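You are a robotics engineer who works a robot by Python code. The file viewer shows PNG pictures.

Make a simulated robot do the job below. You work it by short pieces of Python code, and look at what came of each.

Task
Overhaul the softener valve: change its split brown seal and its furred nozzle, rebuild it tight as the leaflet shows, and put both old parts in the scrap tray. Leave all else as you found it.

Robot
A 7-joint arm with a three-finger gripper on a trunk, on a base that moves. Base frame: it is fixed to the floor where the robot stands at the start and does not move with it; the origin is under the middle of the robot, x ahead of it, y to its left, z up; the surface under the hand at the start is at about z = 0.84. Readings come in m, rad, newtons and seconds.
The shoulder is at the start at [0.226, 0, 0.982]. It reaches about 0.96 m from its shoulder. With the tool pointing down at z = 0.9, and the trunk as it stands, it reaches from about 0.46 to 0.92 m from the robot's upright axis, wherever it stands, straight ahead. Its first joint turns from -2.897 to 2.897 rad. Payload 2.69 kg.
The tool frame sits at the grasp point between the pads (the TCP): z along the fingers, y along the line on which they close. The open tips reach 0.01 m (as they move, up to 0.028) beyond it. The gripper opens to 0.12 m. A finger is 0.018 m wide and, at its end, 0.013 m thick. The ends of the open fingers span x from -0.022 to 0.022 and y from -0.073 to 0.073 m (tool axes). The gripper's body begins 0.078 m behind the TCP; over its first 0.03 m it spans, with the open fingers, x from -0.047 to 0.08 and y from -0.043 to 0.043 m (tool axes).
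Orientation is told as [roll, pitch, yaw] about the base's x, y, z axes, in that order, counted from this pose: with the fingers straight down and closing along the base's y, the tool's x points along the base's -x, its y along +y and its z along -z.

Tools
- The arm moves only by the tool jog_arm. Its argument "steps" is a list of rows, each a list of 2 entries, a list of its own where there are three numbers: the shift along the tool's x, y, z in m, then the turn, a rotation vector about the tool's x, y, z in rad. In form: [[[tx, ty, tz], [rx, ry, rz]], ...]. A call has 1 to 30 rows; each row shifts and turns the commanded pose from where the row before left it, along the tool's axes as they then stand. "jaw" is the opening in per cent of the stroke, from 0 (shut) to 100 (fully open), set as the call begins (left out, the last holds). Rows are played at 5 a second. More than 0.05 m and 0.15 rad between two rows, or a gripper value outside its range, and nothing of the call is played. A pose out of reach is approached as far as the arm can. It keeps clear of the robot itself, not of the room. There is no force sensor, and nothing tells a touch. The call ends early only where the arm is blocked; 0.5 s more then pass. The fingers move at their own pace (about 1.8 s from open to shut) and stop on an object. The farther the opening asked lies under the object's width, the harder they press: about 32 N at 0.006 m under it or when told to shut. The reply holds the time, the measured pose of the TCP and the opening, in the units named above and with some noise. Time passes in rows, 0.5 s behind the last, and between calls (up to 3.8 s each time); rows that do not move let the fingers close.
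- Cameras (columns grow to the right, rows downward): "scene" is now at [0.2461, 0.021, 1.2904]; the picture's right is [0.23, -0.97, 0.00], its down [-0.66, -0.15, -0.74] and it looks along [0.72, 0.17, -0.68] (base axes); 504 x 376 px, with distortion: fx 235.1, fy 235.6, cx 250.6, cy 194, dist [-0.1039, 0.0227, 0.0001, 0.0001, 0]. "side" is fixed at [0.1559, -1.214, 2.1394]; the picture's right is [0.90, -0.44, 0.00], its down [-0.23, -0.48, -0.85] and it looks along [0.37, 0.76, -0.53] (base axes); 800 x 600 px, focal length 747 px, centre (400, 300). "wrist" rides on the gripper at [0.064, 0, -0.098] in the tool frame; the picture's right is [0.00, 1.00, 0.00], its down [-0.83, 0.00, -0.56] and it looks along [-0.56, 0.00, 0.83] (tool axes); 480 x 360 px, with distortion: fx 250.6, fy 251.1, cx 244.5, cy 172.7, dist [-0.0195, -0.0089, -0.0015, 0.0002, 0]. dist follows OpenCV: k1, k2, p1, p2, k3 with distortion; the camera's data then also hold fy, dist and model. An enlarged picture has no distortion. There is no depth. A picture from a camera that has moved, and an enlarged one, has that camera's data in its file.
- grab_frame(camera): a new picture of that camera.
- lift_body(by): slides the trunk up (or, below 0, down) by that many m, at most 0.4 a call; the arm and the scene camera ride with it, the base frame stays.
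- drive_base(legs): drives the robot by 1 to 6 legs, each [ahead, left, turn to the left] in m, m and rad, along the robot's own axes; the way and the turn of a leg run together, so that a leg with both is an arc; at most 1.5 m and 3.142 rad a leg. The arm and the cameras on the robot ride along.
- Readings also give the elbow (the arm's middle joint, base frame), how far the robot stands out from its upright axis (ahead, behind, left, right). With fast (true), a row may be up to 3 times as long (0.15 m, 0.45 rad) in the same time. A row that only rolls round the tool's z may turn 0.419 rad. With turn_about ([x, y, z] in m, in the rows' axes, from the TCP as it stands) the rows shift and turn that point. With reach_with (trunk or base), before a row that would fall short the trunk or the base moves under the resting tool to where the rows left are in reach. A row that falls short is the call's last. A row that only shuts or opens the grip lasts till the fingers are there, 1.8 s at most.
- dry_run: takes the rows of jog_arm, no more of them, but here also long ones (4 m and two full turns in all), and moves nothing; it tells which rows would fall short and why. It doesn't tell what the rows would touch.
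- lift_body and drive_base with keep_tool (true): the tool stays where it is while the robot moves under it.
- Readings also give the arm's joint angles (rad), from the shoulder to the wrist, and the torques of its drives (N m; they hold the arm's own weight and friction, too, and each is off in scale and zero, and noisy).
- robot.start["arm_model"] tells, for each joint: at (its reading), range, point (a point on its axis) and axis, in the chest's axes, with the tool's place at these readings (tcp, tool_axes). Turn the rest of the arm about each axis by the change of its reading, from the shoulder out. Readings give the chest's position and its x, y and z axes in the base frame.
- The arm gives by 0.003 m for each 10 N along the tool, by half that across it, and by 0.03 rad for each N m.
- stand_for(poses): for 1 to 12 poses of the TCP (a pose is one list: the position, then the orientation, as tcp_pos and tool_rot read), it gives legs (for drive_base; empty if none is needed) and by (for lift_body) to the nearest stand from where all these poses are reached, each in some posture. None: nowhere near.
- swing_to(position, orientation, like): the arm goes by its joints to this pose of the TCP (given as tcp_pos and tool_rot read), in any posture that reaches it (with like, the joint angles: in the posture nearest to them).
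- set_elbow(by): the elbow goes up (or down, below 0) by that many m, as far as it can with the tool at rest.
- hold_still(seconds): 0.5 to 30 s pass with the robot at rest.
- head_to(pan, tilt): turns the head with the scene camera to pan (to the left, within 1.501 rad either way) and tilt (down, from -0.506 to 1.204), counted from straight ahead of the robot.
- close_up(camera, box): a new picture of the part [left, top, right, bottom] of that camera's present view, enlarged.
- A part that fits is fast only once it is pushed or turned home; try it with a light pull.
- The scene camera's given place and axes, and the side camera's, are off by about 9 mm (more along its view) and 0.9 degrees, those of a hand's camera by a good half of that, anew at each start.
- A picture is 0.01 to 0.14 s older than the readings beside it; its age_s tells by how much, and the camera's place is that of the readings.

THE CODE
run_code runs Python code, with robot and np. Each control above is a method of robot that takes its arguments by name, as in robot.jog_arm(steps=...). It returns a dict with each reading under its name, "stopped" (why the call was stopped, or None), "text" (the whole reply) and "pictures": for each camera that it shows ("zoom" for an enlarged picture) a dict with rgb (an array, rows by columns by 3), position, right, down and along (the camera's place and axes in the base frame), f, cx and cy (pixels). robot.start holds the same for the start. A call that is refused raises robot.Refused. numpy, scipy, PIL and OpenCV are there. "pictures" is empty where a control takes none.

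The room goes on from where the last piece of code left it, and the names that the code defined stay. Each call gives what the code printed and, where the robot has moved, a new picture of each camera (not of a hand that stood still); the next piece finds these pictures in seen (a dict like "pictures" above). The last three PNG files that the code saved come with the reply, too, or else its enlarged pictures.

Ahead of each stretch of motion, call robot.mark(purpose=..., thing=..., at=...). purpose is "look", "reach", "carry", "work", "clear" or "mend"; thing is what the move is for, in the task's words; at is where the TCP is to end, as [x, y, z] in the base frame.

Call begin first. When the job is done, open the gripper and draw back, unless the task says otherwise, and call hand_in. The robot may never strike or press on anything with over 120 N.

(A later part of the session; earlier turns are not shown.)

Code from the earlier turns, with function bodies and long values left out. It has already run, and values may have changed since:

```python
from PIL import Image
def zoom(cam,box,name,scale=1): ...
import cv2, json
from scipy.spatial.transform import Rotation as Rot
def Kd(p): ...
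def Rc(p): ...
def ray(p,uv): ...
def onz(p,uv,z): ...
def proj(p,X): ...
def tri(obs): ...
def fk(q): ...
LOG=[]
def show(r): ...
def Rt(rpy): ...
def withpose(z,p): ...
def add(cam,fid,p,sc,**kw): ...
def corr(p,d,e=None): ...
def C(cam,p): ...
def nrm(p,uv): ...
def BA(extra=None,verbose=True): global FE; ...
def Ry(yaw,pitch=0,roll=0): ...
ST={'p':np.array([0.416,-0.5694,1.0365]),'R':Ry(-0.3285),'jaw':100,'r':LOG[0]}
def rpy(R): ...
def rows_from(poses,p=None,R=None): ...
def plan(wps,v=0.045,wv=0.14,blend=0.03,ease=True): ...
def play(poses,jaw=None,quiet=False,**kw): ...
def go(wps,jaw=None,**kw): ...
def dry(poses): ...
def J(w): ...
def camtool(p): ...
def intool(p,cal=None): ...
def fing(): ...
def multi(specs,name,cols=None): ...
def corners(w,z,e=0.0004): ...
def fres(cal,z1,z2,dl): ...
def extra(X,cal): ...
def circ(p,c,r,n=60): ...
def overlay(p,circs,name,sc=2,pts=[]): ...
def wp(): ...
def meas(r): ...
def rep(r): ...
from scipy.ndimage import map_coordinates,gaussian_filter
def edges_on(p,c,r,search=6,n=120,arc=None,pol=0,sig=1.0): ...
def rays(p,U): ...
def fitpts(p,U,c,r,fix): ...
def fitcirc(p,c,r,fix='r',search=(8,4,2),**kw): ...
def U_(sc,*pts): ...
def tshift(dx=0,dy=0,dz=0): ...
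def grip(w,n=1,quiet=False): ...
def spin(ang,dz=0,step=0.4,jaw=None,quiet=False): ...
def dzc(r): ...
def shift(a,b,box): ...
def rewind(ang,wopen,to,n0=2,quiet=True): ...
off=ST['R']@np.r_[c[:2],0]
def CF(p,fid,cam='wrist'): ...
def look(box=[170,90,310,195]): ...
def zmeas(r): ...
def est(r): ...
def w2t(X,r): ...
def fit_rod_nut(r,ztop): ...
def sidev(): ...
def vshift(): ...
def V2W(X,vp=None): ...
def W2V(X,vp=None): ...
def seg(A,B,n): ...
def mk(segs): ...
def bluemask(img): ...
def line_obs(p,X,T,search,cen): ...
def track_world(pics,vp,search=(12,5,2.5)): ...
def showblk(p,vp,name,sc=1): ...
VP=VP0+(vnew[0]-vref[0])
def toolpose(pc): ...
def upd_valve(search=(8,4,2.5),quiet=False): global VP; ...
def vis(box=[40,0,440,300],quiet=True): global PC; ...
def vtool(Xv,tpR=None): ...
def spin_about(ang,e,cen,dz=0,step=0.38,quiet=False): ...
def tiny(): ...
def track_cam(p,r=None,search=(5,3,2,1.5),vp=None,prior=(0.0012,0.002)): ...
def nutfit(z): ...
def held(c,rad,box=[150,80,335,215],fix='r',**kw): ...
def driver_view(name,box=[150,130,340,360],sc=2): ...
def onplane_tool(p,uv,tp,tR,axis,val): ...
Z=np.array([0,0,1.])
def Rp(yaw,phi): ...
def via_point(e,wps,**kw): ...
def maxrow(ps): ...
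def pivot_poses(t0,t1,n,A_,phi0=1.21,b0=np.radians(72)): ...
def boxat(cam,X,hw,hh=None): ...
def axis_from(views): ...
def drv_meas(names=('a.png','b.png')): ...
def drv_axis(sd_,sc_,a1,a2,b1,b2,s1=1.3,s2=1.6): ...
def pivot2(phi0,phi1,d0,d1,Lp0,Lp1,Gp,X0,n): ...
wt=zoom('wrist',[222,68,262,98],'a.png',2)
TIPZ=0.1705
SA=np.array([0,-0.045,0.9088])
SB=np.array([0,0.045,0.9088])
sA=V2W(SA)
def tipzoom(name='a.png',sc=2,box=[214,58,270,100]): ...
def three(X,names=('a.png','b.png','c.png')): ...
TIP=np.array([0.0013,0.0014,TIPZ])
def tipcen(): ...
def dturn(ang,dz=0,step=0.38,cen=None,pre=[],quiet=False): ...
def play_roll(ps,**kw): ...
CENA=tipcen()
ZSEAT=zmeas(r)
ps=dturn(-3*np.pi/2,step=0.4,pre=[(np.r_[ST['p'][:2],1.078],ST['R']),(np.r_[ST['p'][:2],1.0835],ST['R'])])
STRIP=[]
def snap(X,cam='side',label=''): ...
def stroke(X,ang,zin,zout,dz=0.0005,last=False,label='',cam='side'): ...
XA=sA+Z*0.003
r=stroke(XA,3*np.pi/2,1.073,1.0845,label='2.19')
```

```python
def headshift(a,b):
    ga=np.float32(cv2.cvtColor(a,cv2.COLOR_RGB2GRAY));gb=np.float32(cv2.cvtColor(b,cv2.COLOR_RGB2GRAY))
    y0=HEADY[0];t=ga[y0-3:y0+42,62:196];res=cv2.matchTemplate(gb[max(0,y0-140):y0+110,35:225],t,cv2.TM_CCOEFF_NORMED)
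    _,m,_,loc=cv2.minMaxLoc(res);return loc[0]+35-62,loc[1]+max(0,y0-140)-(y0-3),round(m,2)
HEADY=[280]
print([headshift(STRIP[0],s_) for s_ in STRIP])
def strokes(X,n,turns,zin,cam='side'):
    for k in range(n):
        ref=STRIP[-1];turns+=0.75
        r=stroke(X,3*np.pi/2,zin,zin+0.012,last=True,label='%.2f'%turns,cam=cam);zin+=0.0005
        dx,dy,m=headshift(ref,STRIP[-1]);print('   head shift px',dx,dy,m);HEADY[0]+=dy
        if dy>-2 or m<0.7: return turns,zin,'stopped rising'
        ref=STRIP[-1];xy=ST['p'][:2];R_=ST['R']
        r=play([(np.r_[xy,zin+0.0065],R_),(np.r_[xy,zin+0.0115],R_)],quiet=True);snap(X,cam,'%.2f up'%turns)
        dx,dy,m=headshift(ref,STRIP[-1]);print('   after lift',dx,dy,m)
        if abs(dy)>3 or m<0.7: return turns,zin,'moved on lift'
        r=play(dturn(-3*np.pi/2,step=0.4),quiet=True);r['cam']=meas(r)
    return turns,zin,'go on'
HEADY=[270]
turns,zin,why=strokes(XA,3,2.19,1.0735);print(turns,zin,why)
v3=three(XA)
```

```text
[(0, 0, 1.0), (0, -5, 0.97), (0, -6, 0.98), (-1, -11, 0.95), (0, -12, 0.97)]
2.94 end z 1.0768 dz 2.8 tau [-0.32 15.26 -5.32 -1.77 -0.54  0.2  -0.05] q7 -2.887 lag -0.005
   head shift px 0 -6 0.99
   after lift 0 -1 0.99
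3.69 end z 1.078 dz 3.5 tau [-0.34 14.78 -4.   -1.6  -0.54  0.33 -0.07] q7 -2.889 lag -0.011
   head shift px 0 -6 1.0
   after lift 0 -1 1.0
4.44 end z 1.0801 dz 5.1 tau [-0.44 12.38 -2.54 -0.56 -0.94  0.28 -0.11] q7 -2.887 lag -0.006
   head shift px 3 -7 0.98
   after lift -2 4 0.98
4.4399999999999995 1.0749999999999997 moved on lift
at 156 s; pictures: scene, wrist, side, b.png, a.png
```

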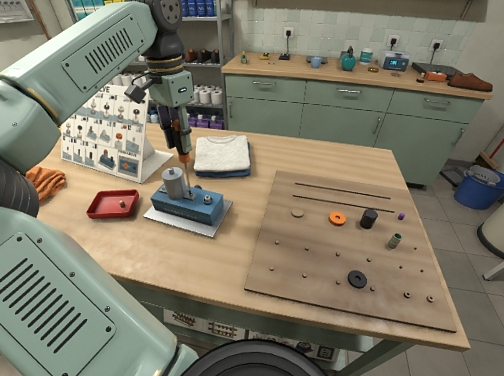

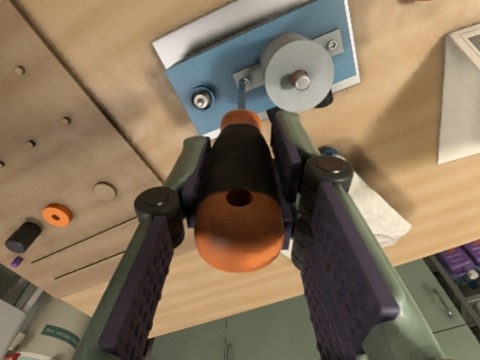

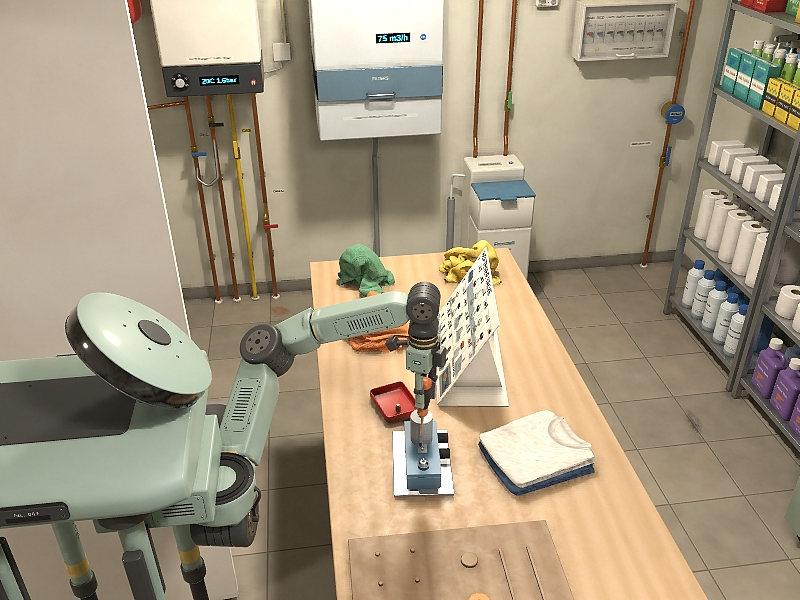

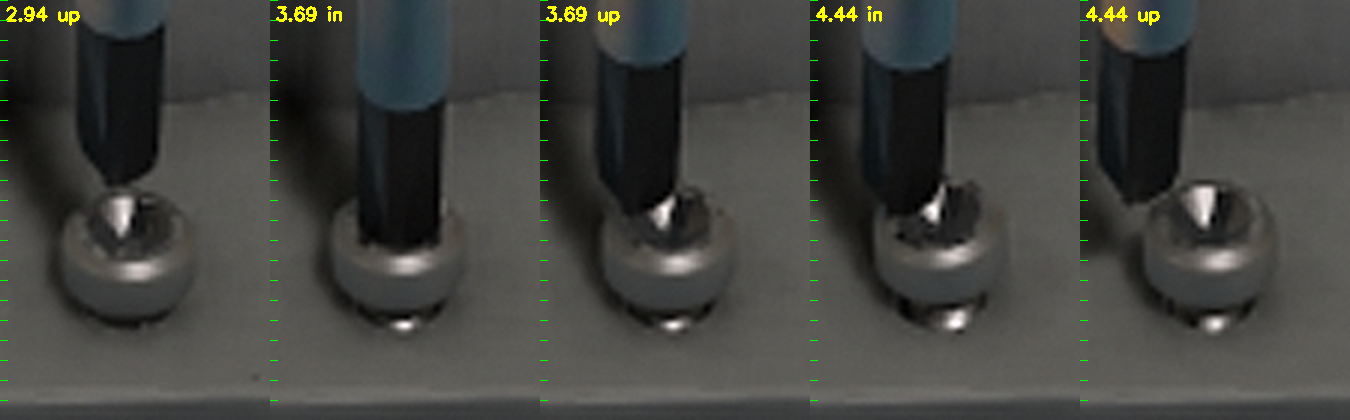

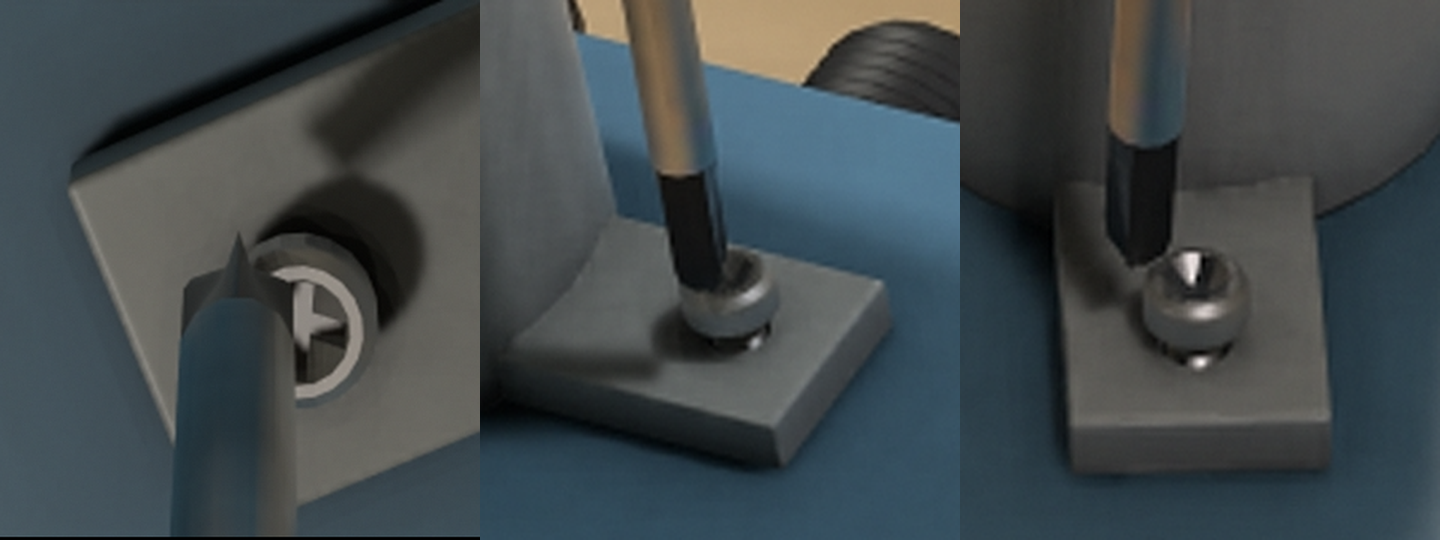

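```python
def grads(p,sig=1.2):
    f=gaussian_filter(np.sqrt(p['rgb'].astype(float)+4),(sig,sig,0));gy,gx=np.gradient(f,axis=(0,1));return gx,gy
def chamfer(p,U,N,rng,W=None,cap=0.12):
    gx,gy=grads(p);best=[]
    def sc(dx,dy):
        x=U[:,0]+dx;y=U[:,1]+dy
        g=np.stack([map_coordinates(gx[...,k],[y,x],order=1)*N[:,0]+map_coordinates(gy[...,k],[y,x],order=1)*N[:,1] for k in range(3)],-1)
        return np.tanh(np.linalg.norm(g,axis=1)/cap/3).mean()
    S=[(sc(dx,dy),dx,dy) for dx in np.arange(-rng,rng+.1,1.5) for dy in np.arange(-rng,rng+.1,1.5)];s0,bx,by=max(S)
    far=[s_ for s_,dx,dy in S if np.hypot(dx-bx,dy-by)>7]
    s0,bx,by=max((sc(bx+dx,by+dy),bx+dx,by+dy) for dx in np.arange(-1.5,1.6,.5) for dy in np.arange(-1.5,1.6,.5))
    return np.array([bx,by]),round(s0,2),round(max(far),2) if far else 0
def poly(pts,step=5):
    U=[];N=[]
    for a,b in zip(pts[:-1],pts[1:]):
        a=np.array(a,float);b=np.array(b,float);n=max(1,int(np.linalg.norm(b-a)/step));t=(b-a)/np.linalg.norm(b-a)
        for k in range(n): U.append(a+(b-a)*(k+.5)/n);N.append([t[1],-t[0]])
    return np.array(U),np.array(N)
_pl=[poly(x) for x in([(486,356),(500,310),(517,358)],[(486,356),(440,371),(428,386),(424,440)],[(517,358),(561,373),(573,387),(573,440)],[(427,440),(440,415),(462,397),(500,390),(540,398),(560,417),(572,440)])]+[poly([(424,440),(418,530)],12),poly([(573,440),(573,530)],12)]
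_U=np.vstack([a for a,b in _pl]);TIPN=np.vstack([b for a,b in _pl]);_pt=intool(wt)
TIPM=np.array([onz(_pt,u,TIPZ) for u in (_U+.5)/2-.5])-onz(_pt,U_(2,(500,350))[0],TIPZ)
def find_tip(p,rng=36):
    global TIP
    pt=intool(p);U=proj(pt,TIP+TIPM);s_,sc,sc2=chamfer(p,U,TIPN,rng)
    t=onz(pt,proj(pt,TIP)[0]+s_,TIPZ);return t,sc,sc2
def find_head(p,c0,tip,rng=22):
    pt=intool(p);U=[];N=[];a=np.radians(np.arange(-150,151,6))
    for r_,dz,lim in((0.00283,0,150),(0.00345,0,150),(0.00425,0.004,80)):
        aa=a[np.abs(a)<=np.radians(lim)];X=c0+np.c_[r_*np.cos(aa),r_*np.sin(aa),np.full(len(aa),dz)]
        U.append(proj(pt,X));N.append(np.c_[np.sin(aa),-np.cos(aa)])
    U=np.vstack(U);N=np.vstack(N);ut=proj(pt,tip)[0];k=np.linalg.norm(proj(pt,tip+[0,0.001,0])[0]-ut)
    tot=np.zeros(2)
    for it,rg in enumerate((rng,4.5)):
        V=U+tot;m=~((np.abs(V[:,0]-ut[0])<3.3*k)&(V[:,1]>ut[1]+0.2*k))
        s_,sc,sc2_=chamfer(p,V[m],N[m],rg);tot+=s_
        if it==0: sc2=sc2_
    return onz(pt,proj(pt,c0)[0]+tot,c0[2]),sc,sc2
def aim(Sv,ztop,show='c.png'):
    """measures tip and recess in the tool; returns recess-tip offset"""
    global TIP
    tp,tR=vis([60,0,420,270]);c0=tR.T@(np.r_[V2W(Sv)[:2],ztop]-tp);c0[2]=zmeas(ST['r'])-ztop
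    p=look([219,58,267,94]);t,s1,s1b=find_tip(p);c,s2,s2b=find_head(p,c0,t)
    print('   tip',np.round(t[:2]*1000,1),s1,s1b,'recess',np.round(c[:2]*1000,1),s2,s2b,'block says',np.round(c0[:2]*1000,1))
    TIP=t
    if show:
        im=overlay(intool(p),[(c,0.00283)],None,1.5,pts=[t,c]);
        for u in proj(intool(p),t+TIPM): cv2.circle(im,(int(u[0]*1.5),int(u[1]*1.5)),1,(255,255,0),-1)
        Image.fromarray(im).save(show)
    return c-t,min(s1,s2),np.linalg.norm(c[:2]-c0[:2])
r=ST['r'];r['cam']=meas(r)
TIP=np.array([0.004,0.001,TIPZ])
print(aim(SA,0.9088+0.0029))
```

```text
tip [5.1 0.6] 0.86 0.63 recess [0.9 4.1] 0.96 0.75 block says [1.5 3.8]
(array([-0.0042,  0.0035,  0.0028]), np.float64(0.86), np.float64(0.0006363059086499189))
at 156 s; pictures: c.png
```

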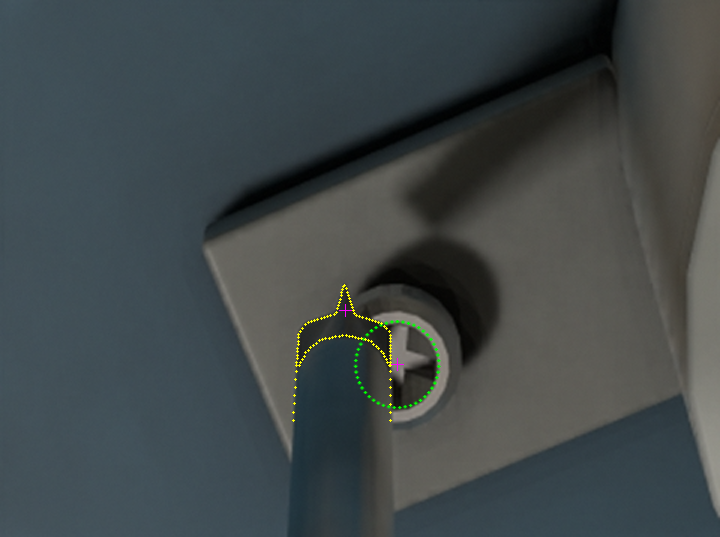

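```python
TIPGOAL=0.0003
def wind(ang,cen,z):
    e=np.r_[TIP[:2],0];R=ST['R'];ps=dturn(ang,step=0.4,dz=z-ST['p'][2],cen=cen)
    # keep rows pure rolls about the tip
    return ps
def play_about(ps,e,quiet=True):
    """rows for the tool point e (turn_about), so that big roll rows stay pure"""
    e=np.array(e,float);p,R=ST['p']+ST['R']@e,ST['R'];rows=[]
    for p2,R2 in ps:
        q2=p2+R2@e;rows.append([[float(x) for x in R.T@(q2-p)],[float(x) for x in Rot.from_matrix(R.T@R2).as_rotvec()]]);p,R=q2,R2
    r=robot.jog_arm(steps=rows,turn_about=[float(x) for x in e]);ST['p'],ST['R']=ps[-1];ST['r']=r;r['cmd']=(ST['p'].copy(),ST['R'].copy());LOG.append(r)
    if r['stopped']: print('STOPPED',r['text'])
    if quiet: r['cam']=meas(r)
    else: rep(r)
    return r
def e0(): return np.r_[TIP[:2],0]
r=play_about(wind(-3*np.pi/2,CENA,1.0875),e0(),quiet=False)
off,sc,dev=aim(SA,0.9117);print(off*1000)
```

```text
Traceback (most recent call last):
  File "code84", line 18, in <module>
    r=play_about(wind(-3*np.pi/2,CENA,1.0875),e0(),quiet=False)
  File "code84", line 12, in play_about
    r=robot.jog_arm(steps=rows,turn_about=[float(x) for x in e]);ST['p'],ST['R']=ps[-1];ST['r']=r;r['cmd']=(ST['p'].copy(),ST['R'].copy());LOG.append(r)
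Refused: row 8 steps farther than a row can; nothing moved
at 156 s; pictures: scene, wrist, side
```

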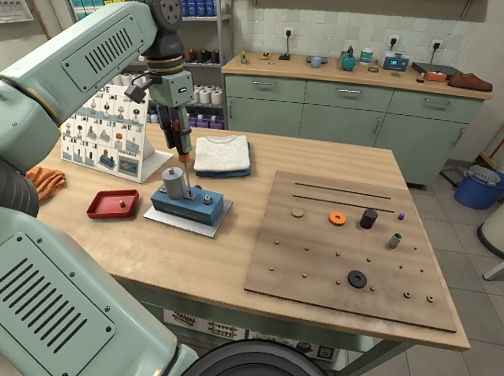

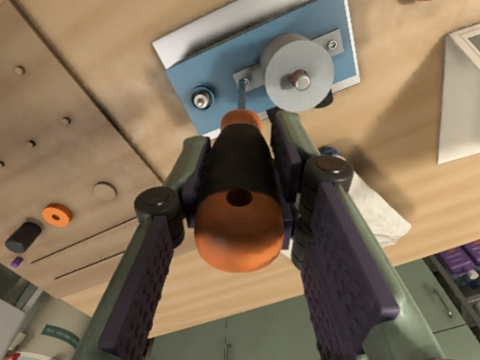

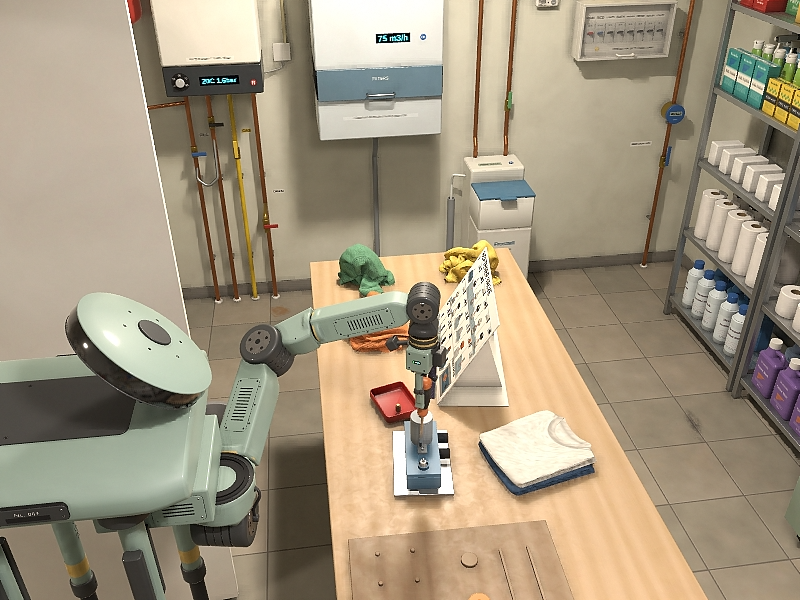

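```python
def wind(ang,cen,z,pre=[]):
    p,R=(pre[-1] if pre else (ST['p'],ST['R']));n=int(np.ceil(abs(ang)/0.4))
    R1=R@Rot.from_rotvec([0,0,-ang]).as_matrix();p1=np.r_[cen-(R1@e0())[:2],z]
    return list(pre)+[(p+(p1-p)*(i+1)/n,R@Rot.from_rotvec([0,0,-ang*(i+1)/n]).as_matrix()) for i in range(n)]
r=play(wind(-3*np.pi/2,CENA,1.0875))
off,sc,dev=aim(SA,0.9117);print(off*1000)
```

```text
t 158.4 cmd [ 0.7716 -0.0462  1.0875] rpy [0.   0.   0.75] w 0.0312 | tcp-cmd [ 0.4 -1.9 -3. ] [-2. -3. -0.] cam-cmd [ 0.4 -2.9 -3. ] [ 2. -2. -2.]
   q [-1.354  1.93   1.185  1.47   1.223  1.965  1.808] tau [ 0.24 19.1  -8.37 -2.8  -0.3  -0.02  0.  ]
   tip [5.1 0.6] 0.74 0.63 recess [3.4 0.4] 0.63 0.6 block says [3.8 0.2]
[-1.7582 -0.1271  2.2833]
at 158 s; pictures: scene, wrist, side, c.png
```

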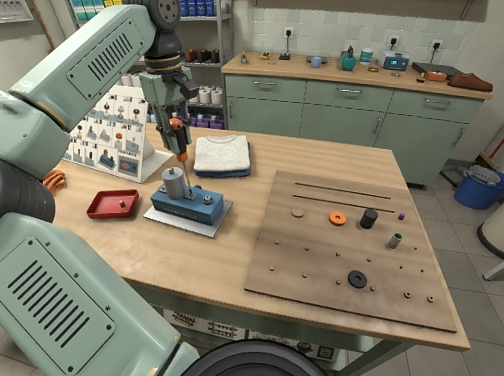

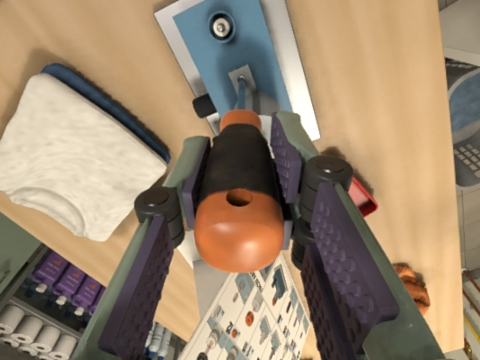

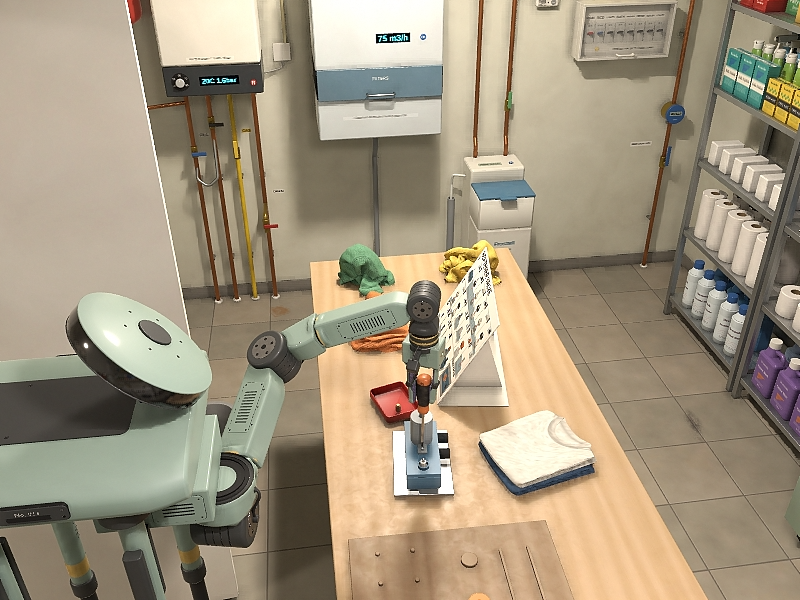

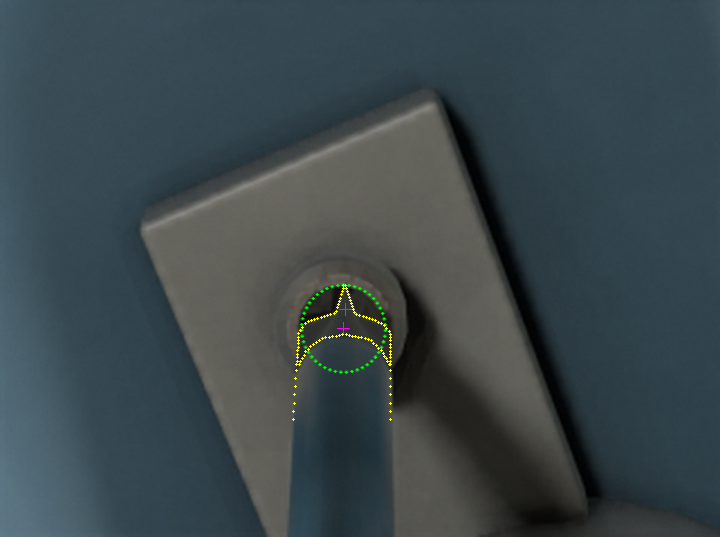

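```python
def fkw(r):
    p,R,_,_=fk(np.array(r['joint angles']));Rch=np.array(r['chest axes']).T;return np.array(r['chest position'])+Rch@p,Rch@R
for r_ in LOG[-19:]:
    if 'cmd' in r_:
        pf,Rf=fkw(r_);c=r_['cmd']
        print(r_['time_s'],'yaw %.2f'%rpy(c[1])[2],'z %.4f'%c[0][2],'tcp-cmd',np.round((np.array(r_['tcp_pos'])-c[0])*1000,1),'fk-cmd',np.round((pf-c[0])*1000,1),np.round(Rot.from_matrix(Rf@c[1].T).as_rotvec()*1000),'chest',r_['chest position'][2],r_['trunk travel left (down, up)'][1],r_['robot x, y, heading'],r_['stopped'])
print(r['text']);tiny()
```

```text
109.9 yaw 2.79 z 1.0363 tcp-cmd [ 0.6 -0.3  0.7] fk-cmd [ 1.2 -0.8 -0.9] [-6. -3. -1.] chest 1.0321 0.004 [0.0684, -0.0897, -0.327] None
113.6 yaw 1.14 z 1.0873 tcp-cmd [ 1.  -0.3  0. ] fk-cmd [ 3.1  0.4 -1.6] [-2. -3. -2.] chest 1.0295 0.004 [0.0684, -0.0897, -0.327] None
115.2 yaw 1.14 z 1.0738 tcp-cmd [ 2.8 -0.3  0.6] fk-cmd [ 2.8 -1.2  1. ] [-2. -3.  1.] chest 1.0329 0.004 [0.0685, -0.0897, -0.327] None
117.0 yaw 2.04 z 1.0708 tcp-cmd [ 1.1 -1.1  4.5] fk-cmd [ 2.8 -1.4  4.6] [ 2. -4. -9.] chest 1.0326 0.004 [0.0685, -0.0897, -0.327] None
119.2 yaw -0.82 z 1.0723 tcp-cmd [ 1.6 -0.5  2.7] fk-cmd [ 3.3 -0.8  3.7] [-0. -3. -6.] chest 1.0329 0.004 [0.0685, -0.0897, -0.327] None
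122.4 yaw 0.75 z 1.0835 tcp-cmd [1.4 0.1 1.1] fk-cmd [ 2.7 -1.2  0.1] [-1.  3. -2.] chest 1.0327 0.004 [0.0684, -0.0897, -0.327] None
126.1 yaw -0.82 z 1.0730 tcp-cmd [ 0.1 -0.5  3. ] fk-cmd [ 2.9 -1.3  3.9] [ 2. -6. -3.] chest 1.0326 0.004 [0.0685, -0.0897, -0.327] None
129.5 yaw 0.75 z 1.0840 tcp-cmd [ 0.6 -1.7  0.5] fk-cmd [ 2.7 -1.9  0.7] [ 2. -2. -4.] chest 1.0323 0.004 [0.0684, -0.0897, -0.327] None
133.1 yaw -0.82 z 1.0735 tcp-cmd [ 1.3 -0.6  2.9] fk-cmd [ 0.9 -0.6  2.6] [ 5. -5. -8.] chest 1.0307 0.004 [0.0684, -0.0897, -0.327] None
136.4 yaw 0.75 z 1.0845 tcp-cmd [ 2.1 -1.1 -1.7] fk-cmd [ 1.3 -0.6 -1.4] [ 1.  0. -1.] chest 1.0308 0.004 [0.0685, -0.0897, -0.327] None
140.2 yaw -0.82 z 1.0740 tcp-cmd [ 2.4 -1.4  3.3] fk-cmd [ 0.8 -0.2  3. ] [ 8. -9. -4.] chest 1.0316 0.004 [0.0684, -0.0897, -0.327] None
141.0 yaw -0.82 z 1.0855 tcp-cmd [ 1.4 -1.6 -1.4] fk-cmd [ 1.5 -2.5 -1.3] [ 3.  2. -8.] chest 1.0309 0.004 [0.0684, -0.0897, -0.327] None
143.9 yaw 0.75 z 1.0855 tcp-cmd [ 0.6 -1.3 -1.1] fk-cmd [ 1.2 -1.6 -1.4] [-3. -1.  0.] chest 1.0312 0.004 [0.0684, -0.0897, -0.327] None
147.5 yaw -0.82 z 1.0745 tcp-cmd [ 0.6 -1.4  3.3] fk-cmd [ 1.5 -2.9  4.4] [  3. -11. -12.] chest 1.0321 0.004 [0.0684, -0.0898, -0.327] None
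148.2 yaw -0.82 z 1.0860 tcp-cmd [-0.2 -2.3 -1.6] fk-cmd [ 1.2 -2.3 -0.5] [ 3.  1. -5.] chest 1.032 0.004 [0.0684, -0.0897, -0.327] None
151.1 yaw 0.75 z 1.0860 tcp-cmd [-0.1 -1.9 -1.2] fk-cmd [ 1.3 -2.6 -0.8] [-1. -1. -1.] chest 1.0323 0.004 [0.0684, -0.0897, -0.327] None
154.7 yaw -0.82 z 1.0750 tcp-cmd [ 0.9 -1.8  5.1] fk-cmd [ 1.6 -2.9  6.6] [  3. -14.  -5.] chest 1.0325 0.004 [0.0685, -0.0897, -0.327] None
155.6 yaw -0.82 z 1.0865 tcp-cmd [ 1.  -0.4 -1.2] fk-cmd [ 1.3 -1.9 -1.9] [-4.  1. -2.] chest 1.0309 0.004 [0.0684, -0.0897, -0.327] None
158.4 yaw 0.75 z 1.0875 tcp-cmd [ 0.4 -1.9 -3. ] fk-cmd [ 0.7 -2.6 -3.2] [-1. -2. -2.] chest 1.0308 0.004 [0.0685, -0.0897, -0.327] None
time_s: 158.4
tcp_pos: [0.772, -0.0481, 1.0845]
tool_rot: [-0.003, -0.001, 0.75]
gripper_width: 0.0312
joint angles: [-1.354, 1.93, 1.185, 1.47, 1.223, 1.965, 1.808]
joint torques: [0.24, 19.1, -8.37, -2.8, -0.3, -0.02, 0.0]
elbow: [0.4766, 0.1078, 1.1692]
joints allow a turn about the tool's z of: [1.222, -0.698]
trunk travel left (down, up): [-0.609, 0.004]
robot x, y, heading: [0.0685, -0.0897, -0.327]
stands out: [0.704, 0.306, 0.386, 0.306]
chest position: [0.1858, -0.1304, 1.0308]
chest axes: [[0.9467, -0.322, 0.0], [0.322, 0.9467, 0.0], [0.0, 0.0, 1.0]]
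head pan, tilt: [0.229, 0.745]
at 158 s; pictures: z.png
```

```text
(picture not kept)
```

```python
def quant(poses):
    p,R=ST['p'].copy(),ST['R'].copy();rows=[];out=[]
    for p2,R2 in poses:
        t=np.round(R.T@(p2-p),4);t[np.abs(t)<0.000195]=0
        w=np.round(Rot.from_matrix(R.T@R2).as_rotvec(),4);w[np.abs(w)<0.00095]=0
        rows.append([[float(x) for x in t],[float(x) for x in w]]);p=p+R@t;R=R@Rot.from_rotvec(w).as_matrix();out.append((p,R))
    return rows,out
def play(poses,jaw=None,quiet=False,**kw):
    r=None
    for i in range(0,len(poses),30):
        rows,out=quant(poses[i:i+30]);a=dict(steps=rows,**kw)
        if jaw is not None and i==0: a['jaw']=float(jaw);ST['jaw']=jaw
        r=robot.jog_arm(**a);ST['p'],ST['R']=out[-1];ST['r']=r;r['cmd']=(ST['p'].copy(),ST['R'].copy());LOG.append(r)
        if r['stopped']: print('STOPPED',r['text']);break
    if quiet: r['cam']=meas(r)
    else: rep(r)
    return r
ST['p']=ST['p']+np.array([-0.0008,-0.0018,-0.003])
def dstroke(Sv,ztop,ang,off,label,press=0.003,cam='side',pitch=0.0007):
    """off: recess-tip in the tool; seats the tip, eases the driver to TIPGOAL, turns"""
    global TIP
    R_=ST['R'];xy=(ST['p']+R_@np.r_[off[:2],0])[:2];zin=ztop-0.0041+TIPZ-press
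    pre=[(np.r_[xy,ST['p'][2]-0.0008],R_),(np.r_[xy,ztop+TIPZ-0.002],R_),(np.r_[xy,zin],R_)]
    sh=TIP[0]-TIPGOAL
    if abs(sh)>0.0015:
        for k in(0.6,1.2,1.0): pre.append((pre[2][0]+R_@np.array([sh*k,0,0]),R_))
        TIP=np.array([TIPGOAL,TIP[1],TIPZ])
    ps=dturn(ang,dz=pitch*ang/2/np.pi,pre=pre);cen=(ps[-1][0]+ps[-1][1]@e0())[:2]
    r=play(ps,quiet=True)
    p=look([219,58,267,94]);t,s1,s1b=find_tip(p);c,s2,s2b=find_head(p,t-[0,0,0.004],t,rng=12)
    print(label,'z',round(zmeas(r),4),'dz',round(dzc(r)*1000,1),'tau',np.array(r['joint torques']),'q7',r['joint angles'][6],'lag',round(Rot.from_matrix(est(r)[1]@ST['R'].T).as_rotvec()[2],3),'tip',np.round(t[:2]*1000,1),s1,'recess-tip',np.round((c-t)[:2]*1000,1),s2)
    TIP=t;snap(V2W(Sv)+Z*0.003,cam,label+' in');return r,cen
ref=STRIP[-1]
r,cen=dstroke(SA,0.9117,3*np.pi/2,off,'5.0')
print(cen,CENA,headshift(ref,STRIP[-1]));v3=three(XA)
```

```text
5.0 z 1.0779 dz 2.4 tau [-1.   16.24 -5.94 -2.47 -0.06  0.54 -0.03] q7 -2.882 lag 0.002 tip [1.8 0.5] 0.81 recess-tip [ 0.1 -0. ] 0.92
[ 0.768 -0.05 ] [ 0.7675 -0.0493] (-7, 1, 0.99)
at 163 s; pictures: scene, wrist, side, b.png, a.png
```

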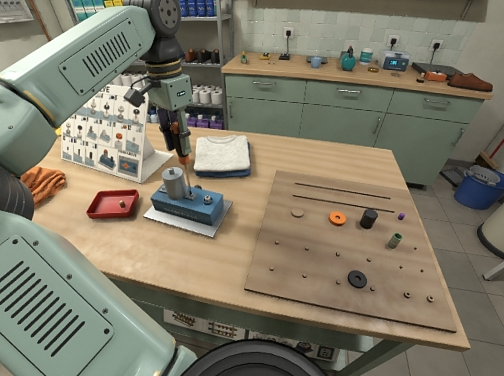

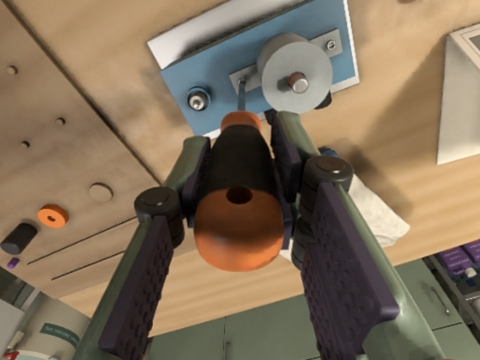

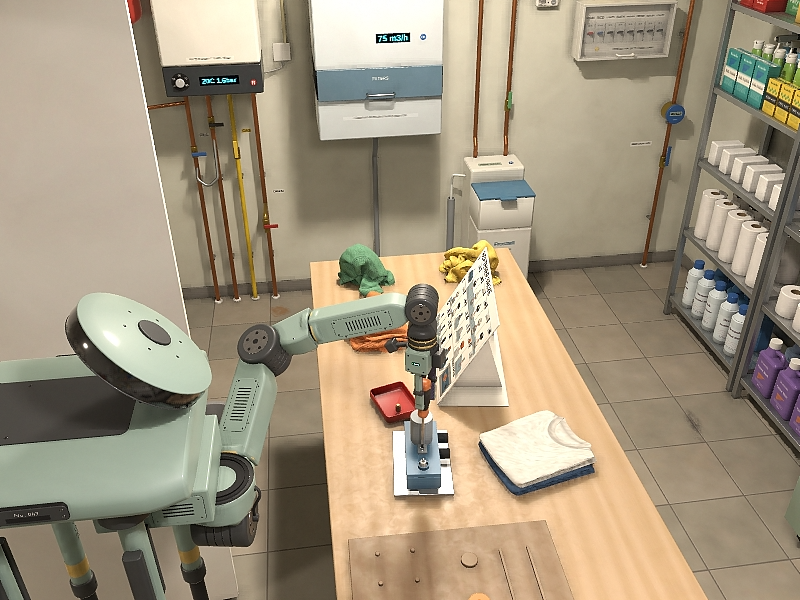

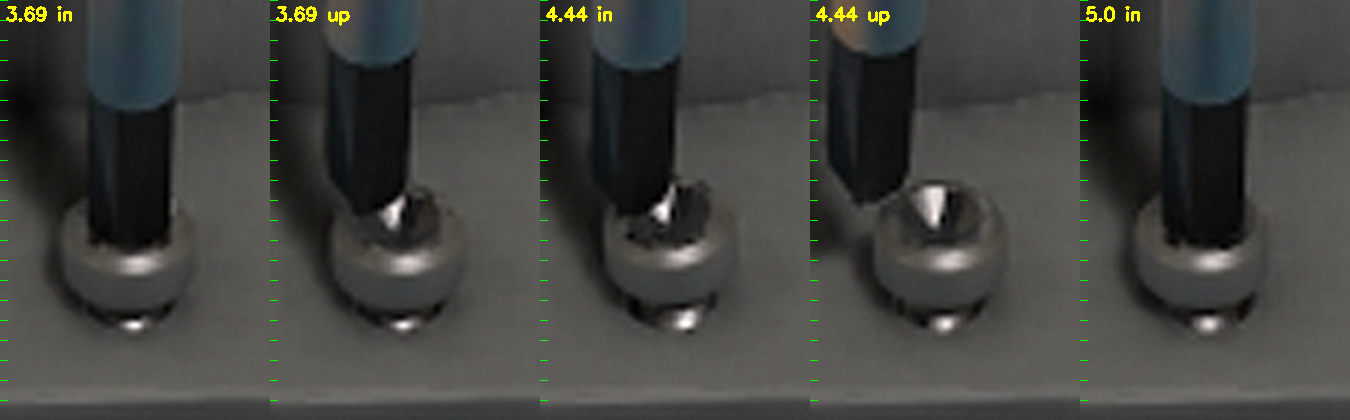

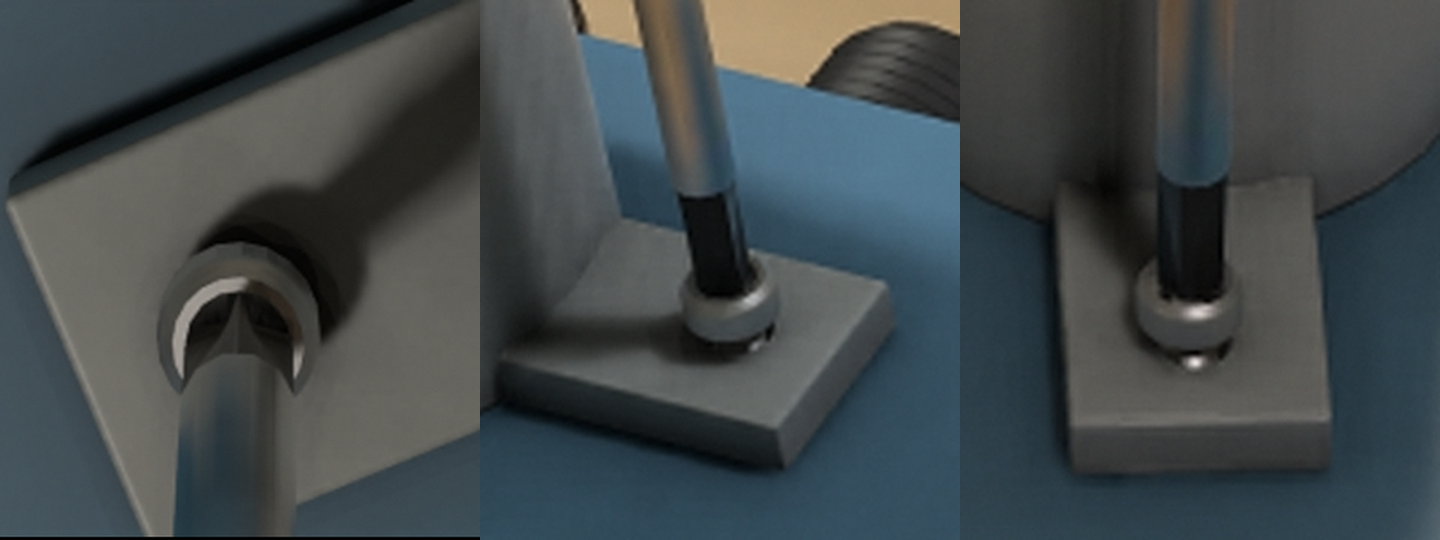

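```python
robot.mark(purpose='clear',thing='right screw',at=[ST['p'][0],ST['p'][1],1.1])
r=go([(ST['p']+Z*0.008,ST['R'],0.004),(ST['p']+Z*0.022,ST['R'],0.008)],blend=0.001)
v3=three(XA+Z*0.008)
```

```text
t 164.3 cmd [ 0.7679 -0.0506  1.0975] rpy [ 0.     0.    -0.821] w 0.0312 | tcp-cmd [0.7 0.7 0.6] [-1. -2. -0.] cam-cmd [1.6 0.6 0.9] [-1. -3. -2.]
   q [-1.375  2.014  1.236  1.454  1.143  1.922 -2.878] tau [ 0.34 18.78 -7.93 -3.47 -0.35 -0.02 -0.01]
at 164 s; pictures: scene, wrist, side, a.png
```

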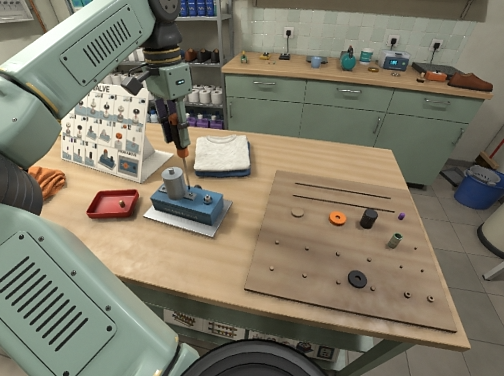

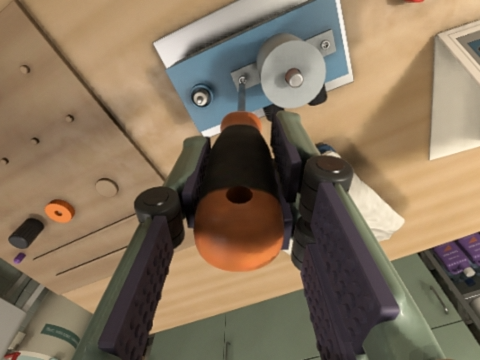

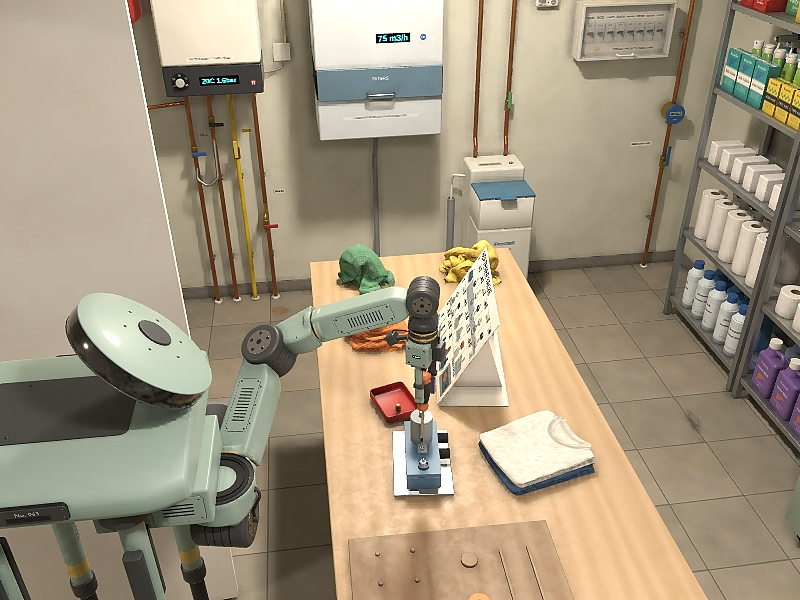

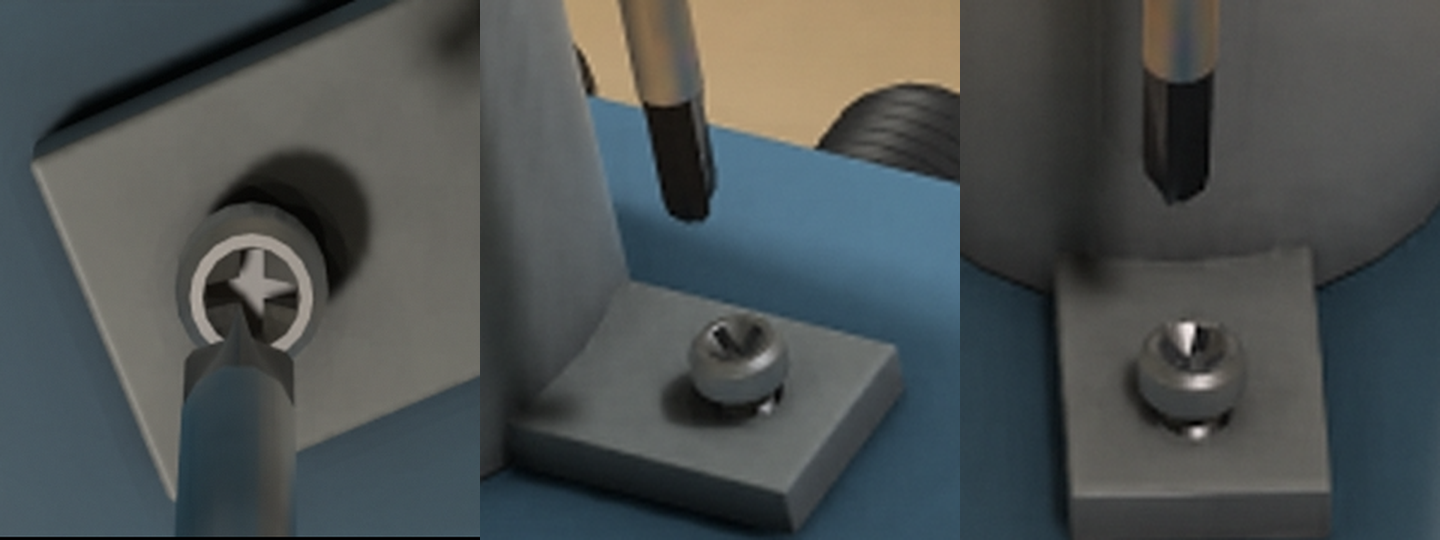

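```python
upd_valve()
p=look([219,58,267,94]);TIP,s1,s1b=find_tip(p);print(TIP,s1)
sB=V2W(SB);bias=np.r_[CENA-V2W(SA)[:2],0];print('bias',bias)
y0=5.462;y1=VP[2]+np.pi/2
n=13;ps=[]
for i in range(n):
    t=(i+1)/n;a=np.pi*t;rad=0.045+0.004*np.sin(a)
    X=V2W([-rad*np.sin(a),-rad*np.cos(a),0.927+0.008*np.sin(a)])+bias
    R=Ry(y0+(y1-y0)*t);ps.append((X-R@TIP,R))
RS=Ry(y1);ps+=[(sB+bias+Z*h-RS@TIP,RS) for h in(0.012,0.007,0.007)]
print(maxrow(ps),rpy(ST['R']))
robot.mark(purpose='carry',thing='screwdriver to the left screw',at=ps[-1][0].tolist())
r=play(ps,fast=True)
off,sc,dev=aim(SB,0.9088);print(off*1000)
v3=three(sB+Z*0.003)
```

```text
valve [ 0.7889 -0.0093 -0.4289] moved [ 0.   0.  -0.1] 205 0.45
[0.0013 0.0005 0.1705] 0.86
bias [-0.0027  0.001   0.    ]
(np.float64(0.012), np.float64(0.333), 16) [ 0.      0.     -0.8207]
t 167.5 cmd [0.806  0.0336 1.0863] rpy [0.    0.    1.142] w 0.0312 | tcp-cmd [2.1 0.2 1.5] [-0.  1.  0.] cam-cmd [ 2.8 -1.3  0.1] [-2.  1. -2.]
   q [-1.342  1.965  1.295  1.201  1.278  1.955  1.702] tau [-0.58 20.82 -7.66 -2.5  -0.35 -0.18  0.02]
   tip [1.4 0.6] 0.95 0.84 recess [1.1 0.3] 0.97 0.75 block says [1.5 0.1]
[-0.2843 -0.3112  7.7781]
at 168 s; pictures: scene, wrist, side, c.png, a.png
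```

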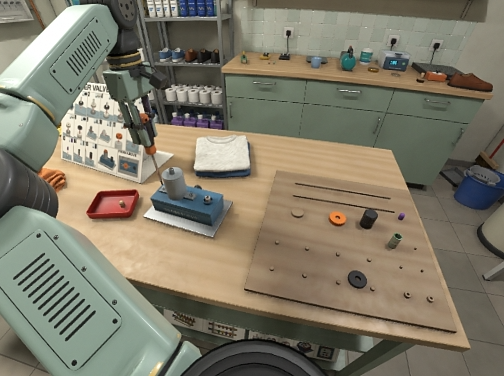

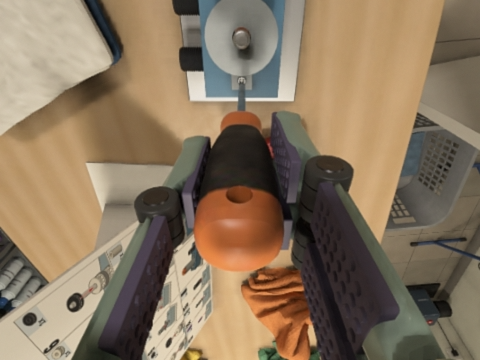

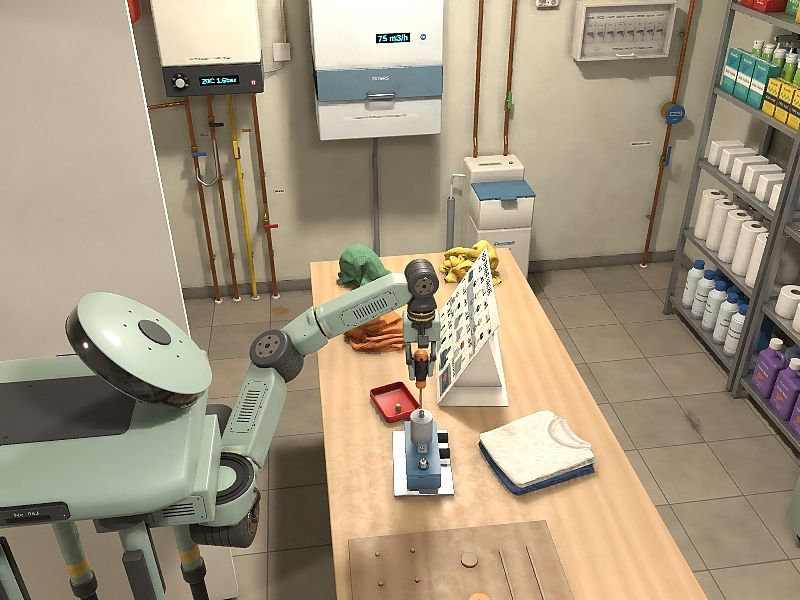

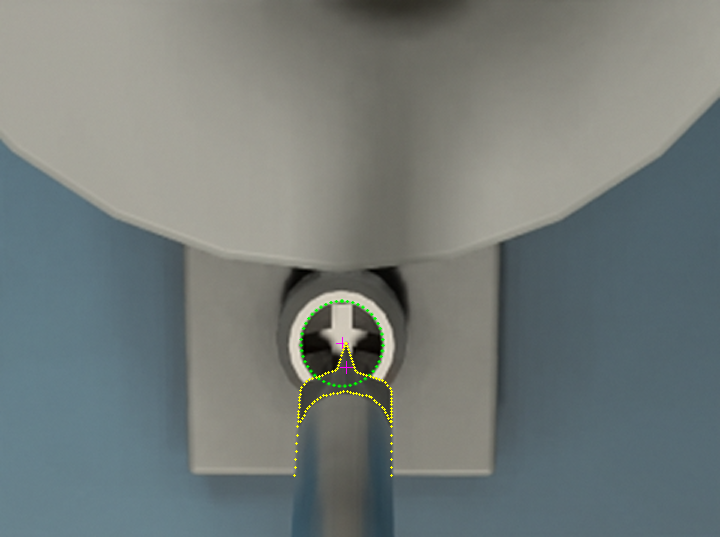

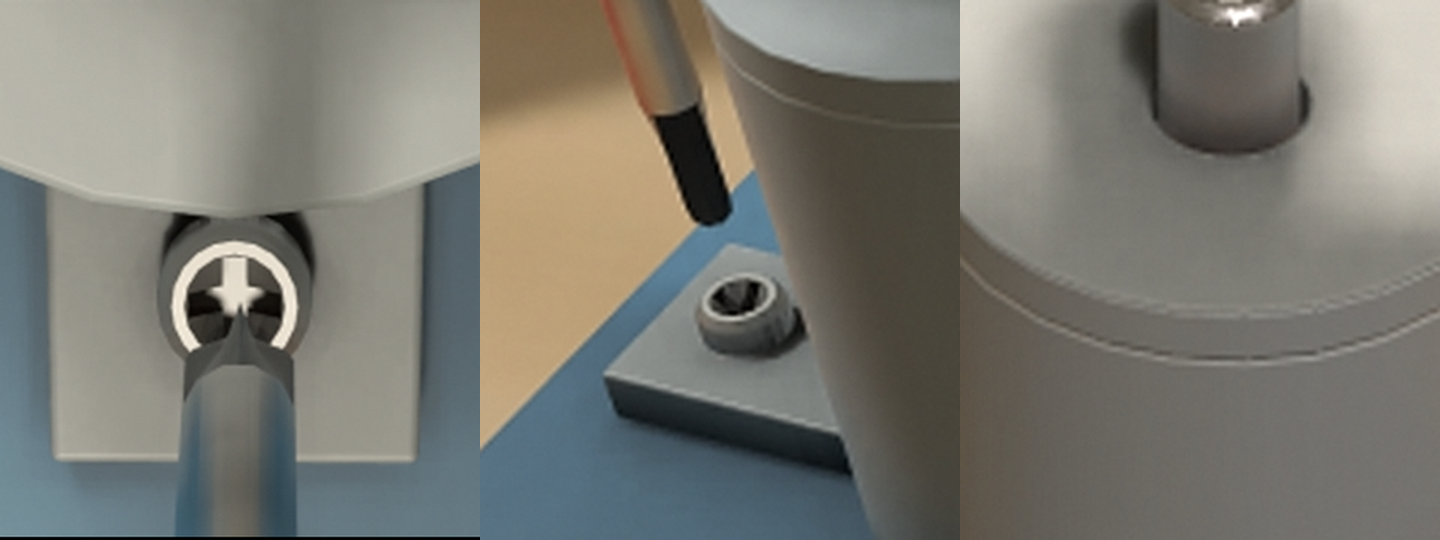

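```python
def dstroke(Sv,ztop,ang,off,label,press=0.003,cam='side',pitch=0.0007,slow=0):
    global TIP
    R_=ST['R'];xy=(ST['p']+R_@np.r_[off[:2],0])[:2];zin=ztop-0.0041+TIPZ-press
    pre=[(np.r_[xy,ST['p'][2]-0.0008],R_),(np.r_[xy,ztop+TIPZ-0.002],R_),(np.r_[xy,zin],R_)]
    sh=TIP[0]-TIPGOAL
    if abs(sh)>0.002:
        for k in(0.6,1.2,1.0): pre.append((pre[2][0]+R_@np.array([sh*k,0,0]),R_))
        TIP=np.array([TIPGOAL,TIP[1],TIPZ])
    if slow: pre=dturn(slow,step=0.15,pre=pre)
    ps=dturn(ang-slow,dz=pitch*ang/2/np.pi,pre=pre);cen=(ps[-1][0]+ps[-1][1]@e0())[:2]
    r=play(ps,quiet=True)
    p=look([219,58,267,94]);t,s1,s1b=find_tip(p);c,s2,s2b=find_head(p,t-[0,0,0.004],t,rng=12)
    print(label,'z',round(zmeas(r),4),'dz',round(dzc(r)*1000,1),'tau',np.array(r['joint torques']),'q7',r['joint angles'][6],'lag',round(Rot.from_matrix(est(r)[1]@ST['R'].T).as_rotvec()[2],3),'tip',np.round(t[:2]*1000,1),s1,'recess-tip',np.round((c-t)[:2]*1000,1),s2)
    TIP=t;snap(V2W(Sv)+Z*0.003,cam,label+' in');return r,cen,np.linalg.norm((c-t)[:2])
def back(ang,cen,ztop):
    z=ztop+TIPZ+0.005;R_=ST['R'];xy=ST['p'][:2]
    return play(wind(ang,cen,z,pre=[(np.r_[xy,z-0.006],R_),(np.r_[xy,z],R_)]),quiet=True)
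robot.mark(purpose='work',thing='left screw (undo)',at=(sB+Z*(TIPZ-0.004)).tolist())
STRIP.clear();snap(sB+Z*0.003,'scene','tight')
turnsB=4.4/2/np.pi
r,CENB,mis=dstroke(SB,0.9088,4.55,off,'%.2f'%turnsB,press=0.004,cam='scene',slow=0.6)
for k in range(2):
    assert mis<0.001
    zt=0.9088+0.0007*turnsB
    r=back(-3*np.pi/2,CENB,zt);off,sc,dev=aim(SB,zt);assert sc>0.55 and dev<0.0015 and np.linalg.norm(off[:2])<0.004
    turnsB+=0.75;r,CENB,mis=dstroke(SB,zt,3*np.pi/2,off,'%.2f'%turnsB,cam='scene')
upd_valve();Image.fromarray(np.hstack(STRIP[-5:])).save('b.png')
```

```text
0.70 z 1.076 dz 4.4 tau [-1.3  17.59 -4.51 -2.42 -0.01  0.48 -0.04] q7 -2.833 lag -0.008 tip [1.2 0.5] 0.84 recess-tip [0.2 0.2] 0.85
   tip [ 4. -1.] 0.8 0.71 recess [ 1.2 -0.8] 0.93 0.75 block says [ 1.5 -0.7]
1.45 z 1.0744 dz 1.3 tau [-0.09 21.02 -7.59 -3.04 -0.37 -0.03 -0.01] q7 -2.836 lag -0.009 tip [ 1.8 -1.3] 0.73 recess-tip [-0.4 -1. ] 0.6
Traceback (most recent call last):
  File "code90", line 24, in <module>
    assert mis<0.001
           ^^^^^^^^^
AssertionError
at 179 s; pictures: scene, wrist, side, c.png, b.png
```

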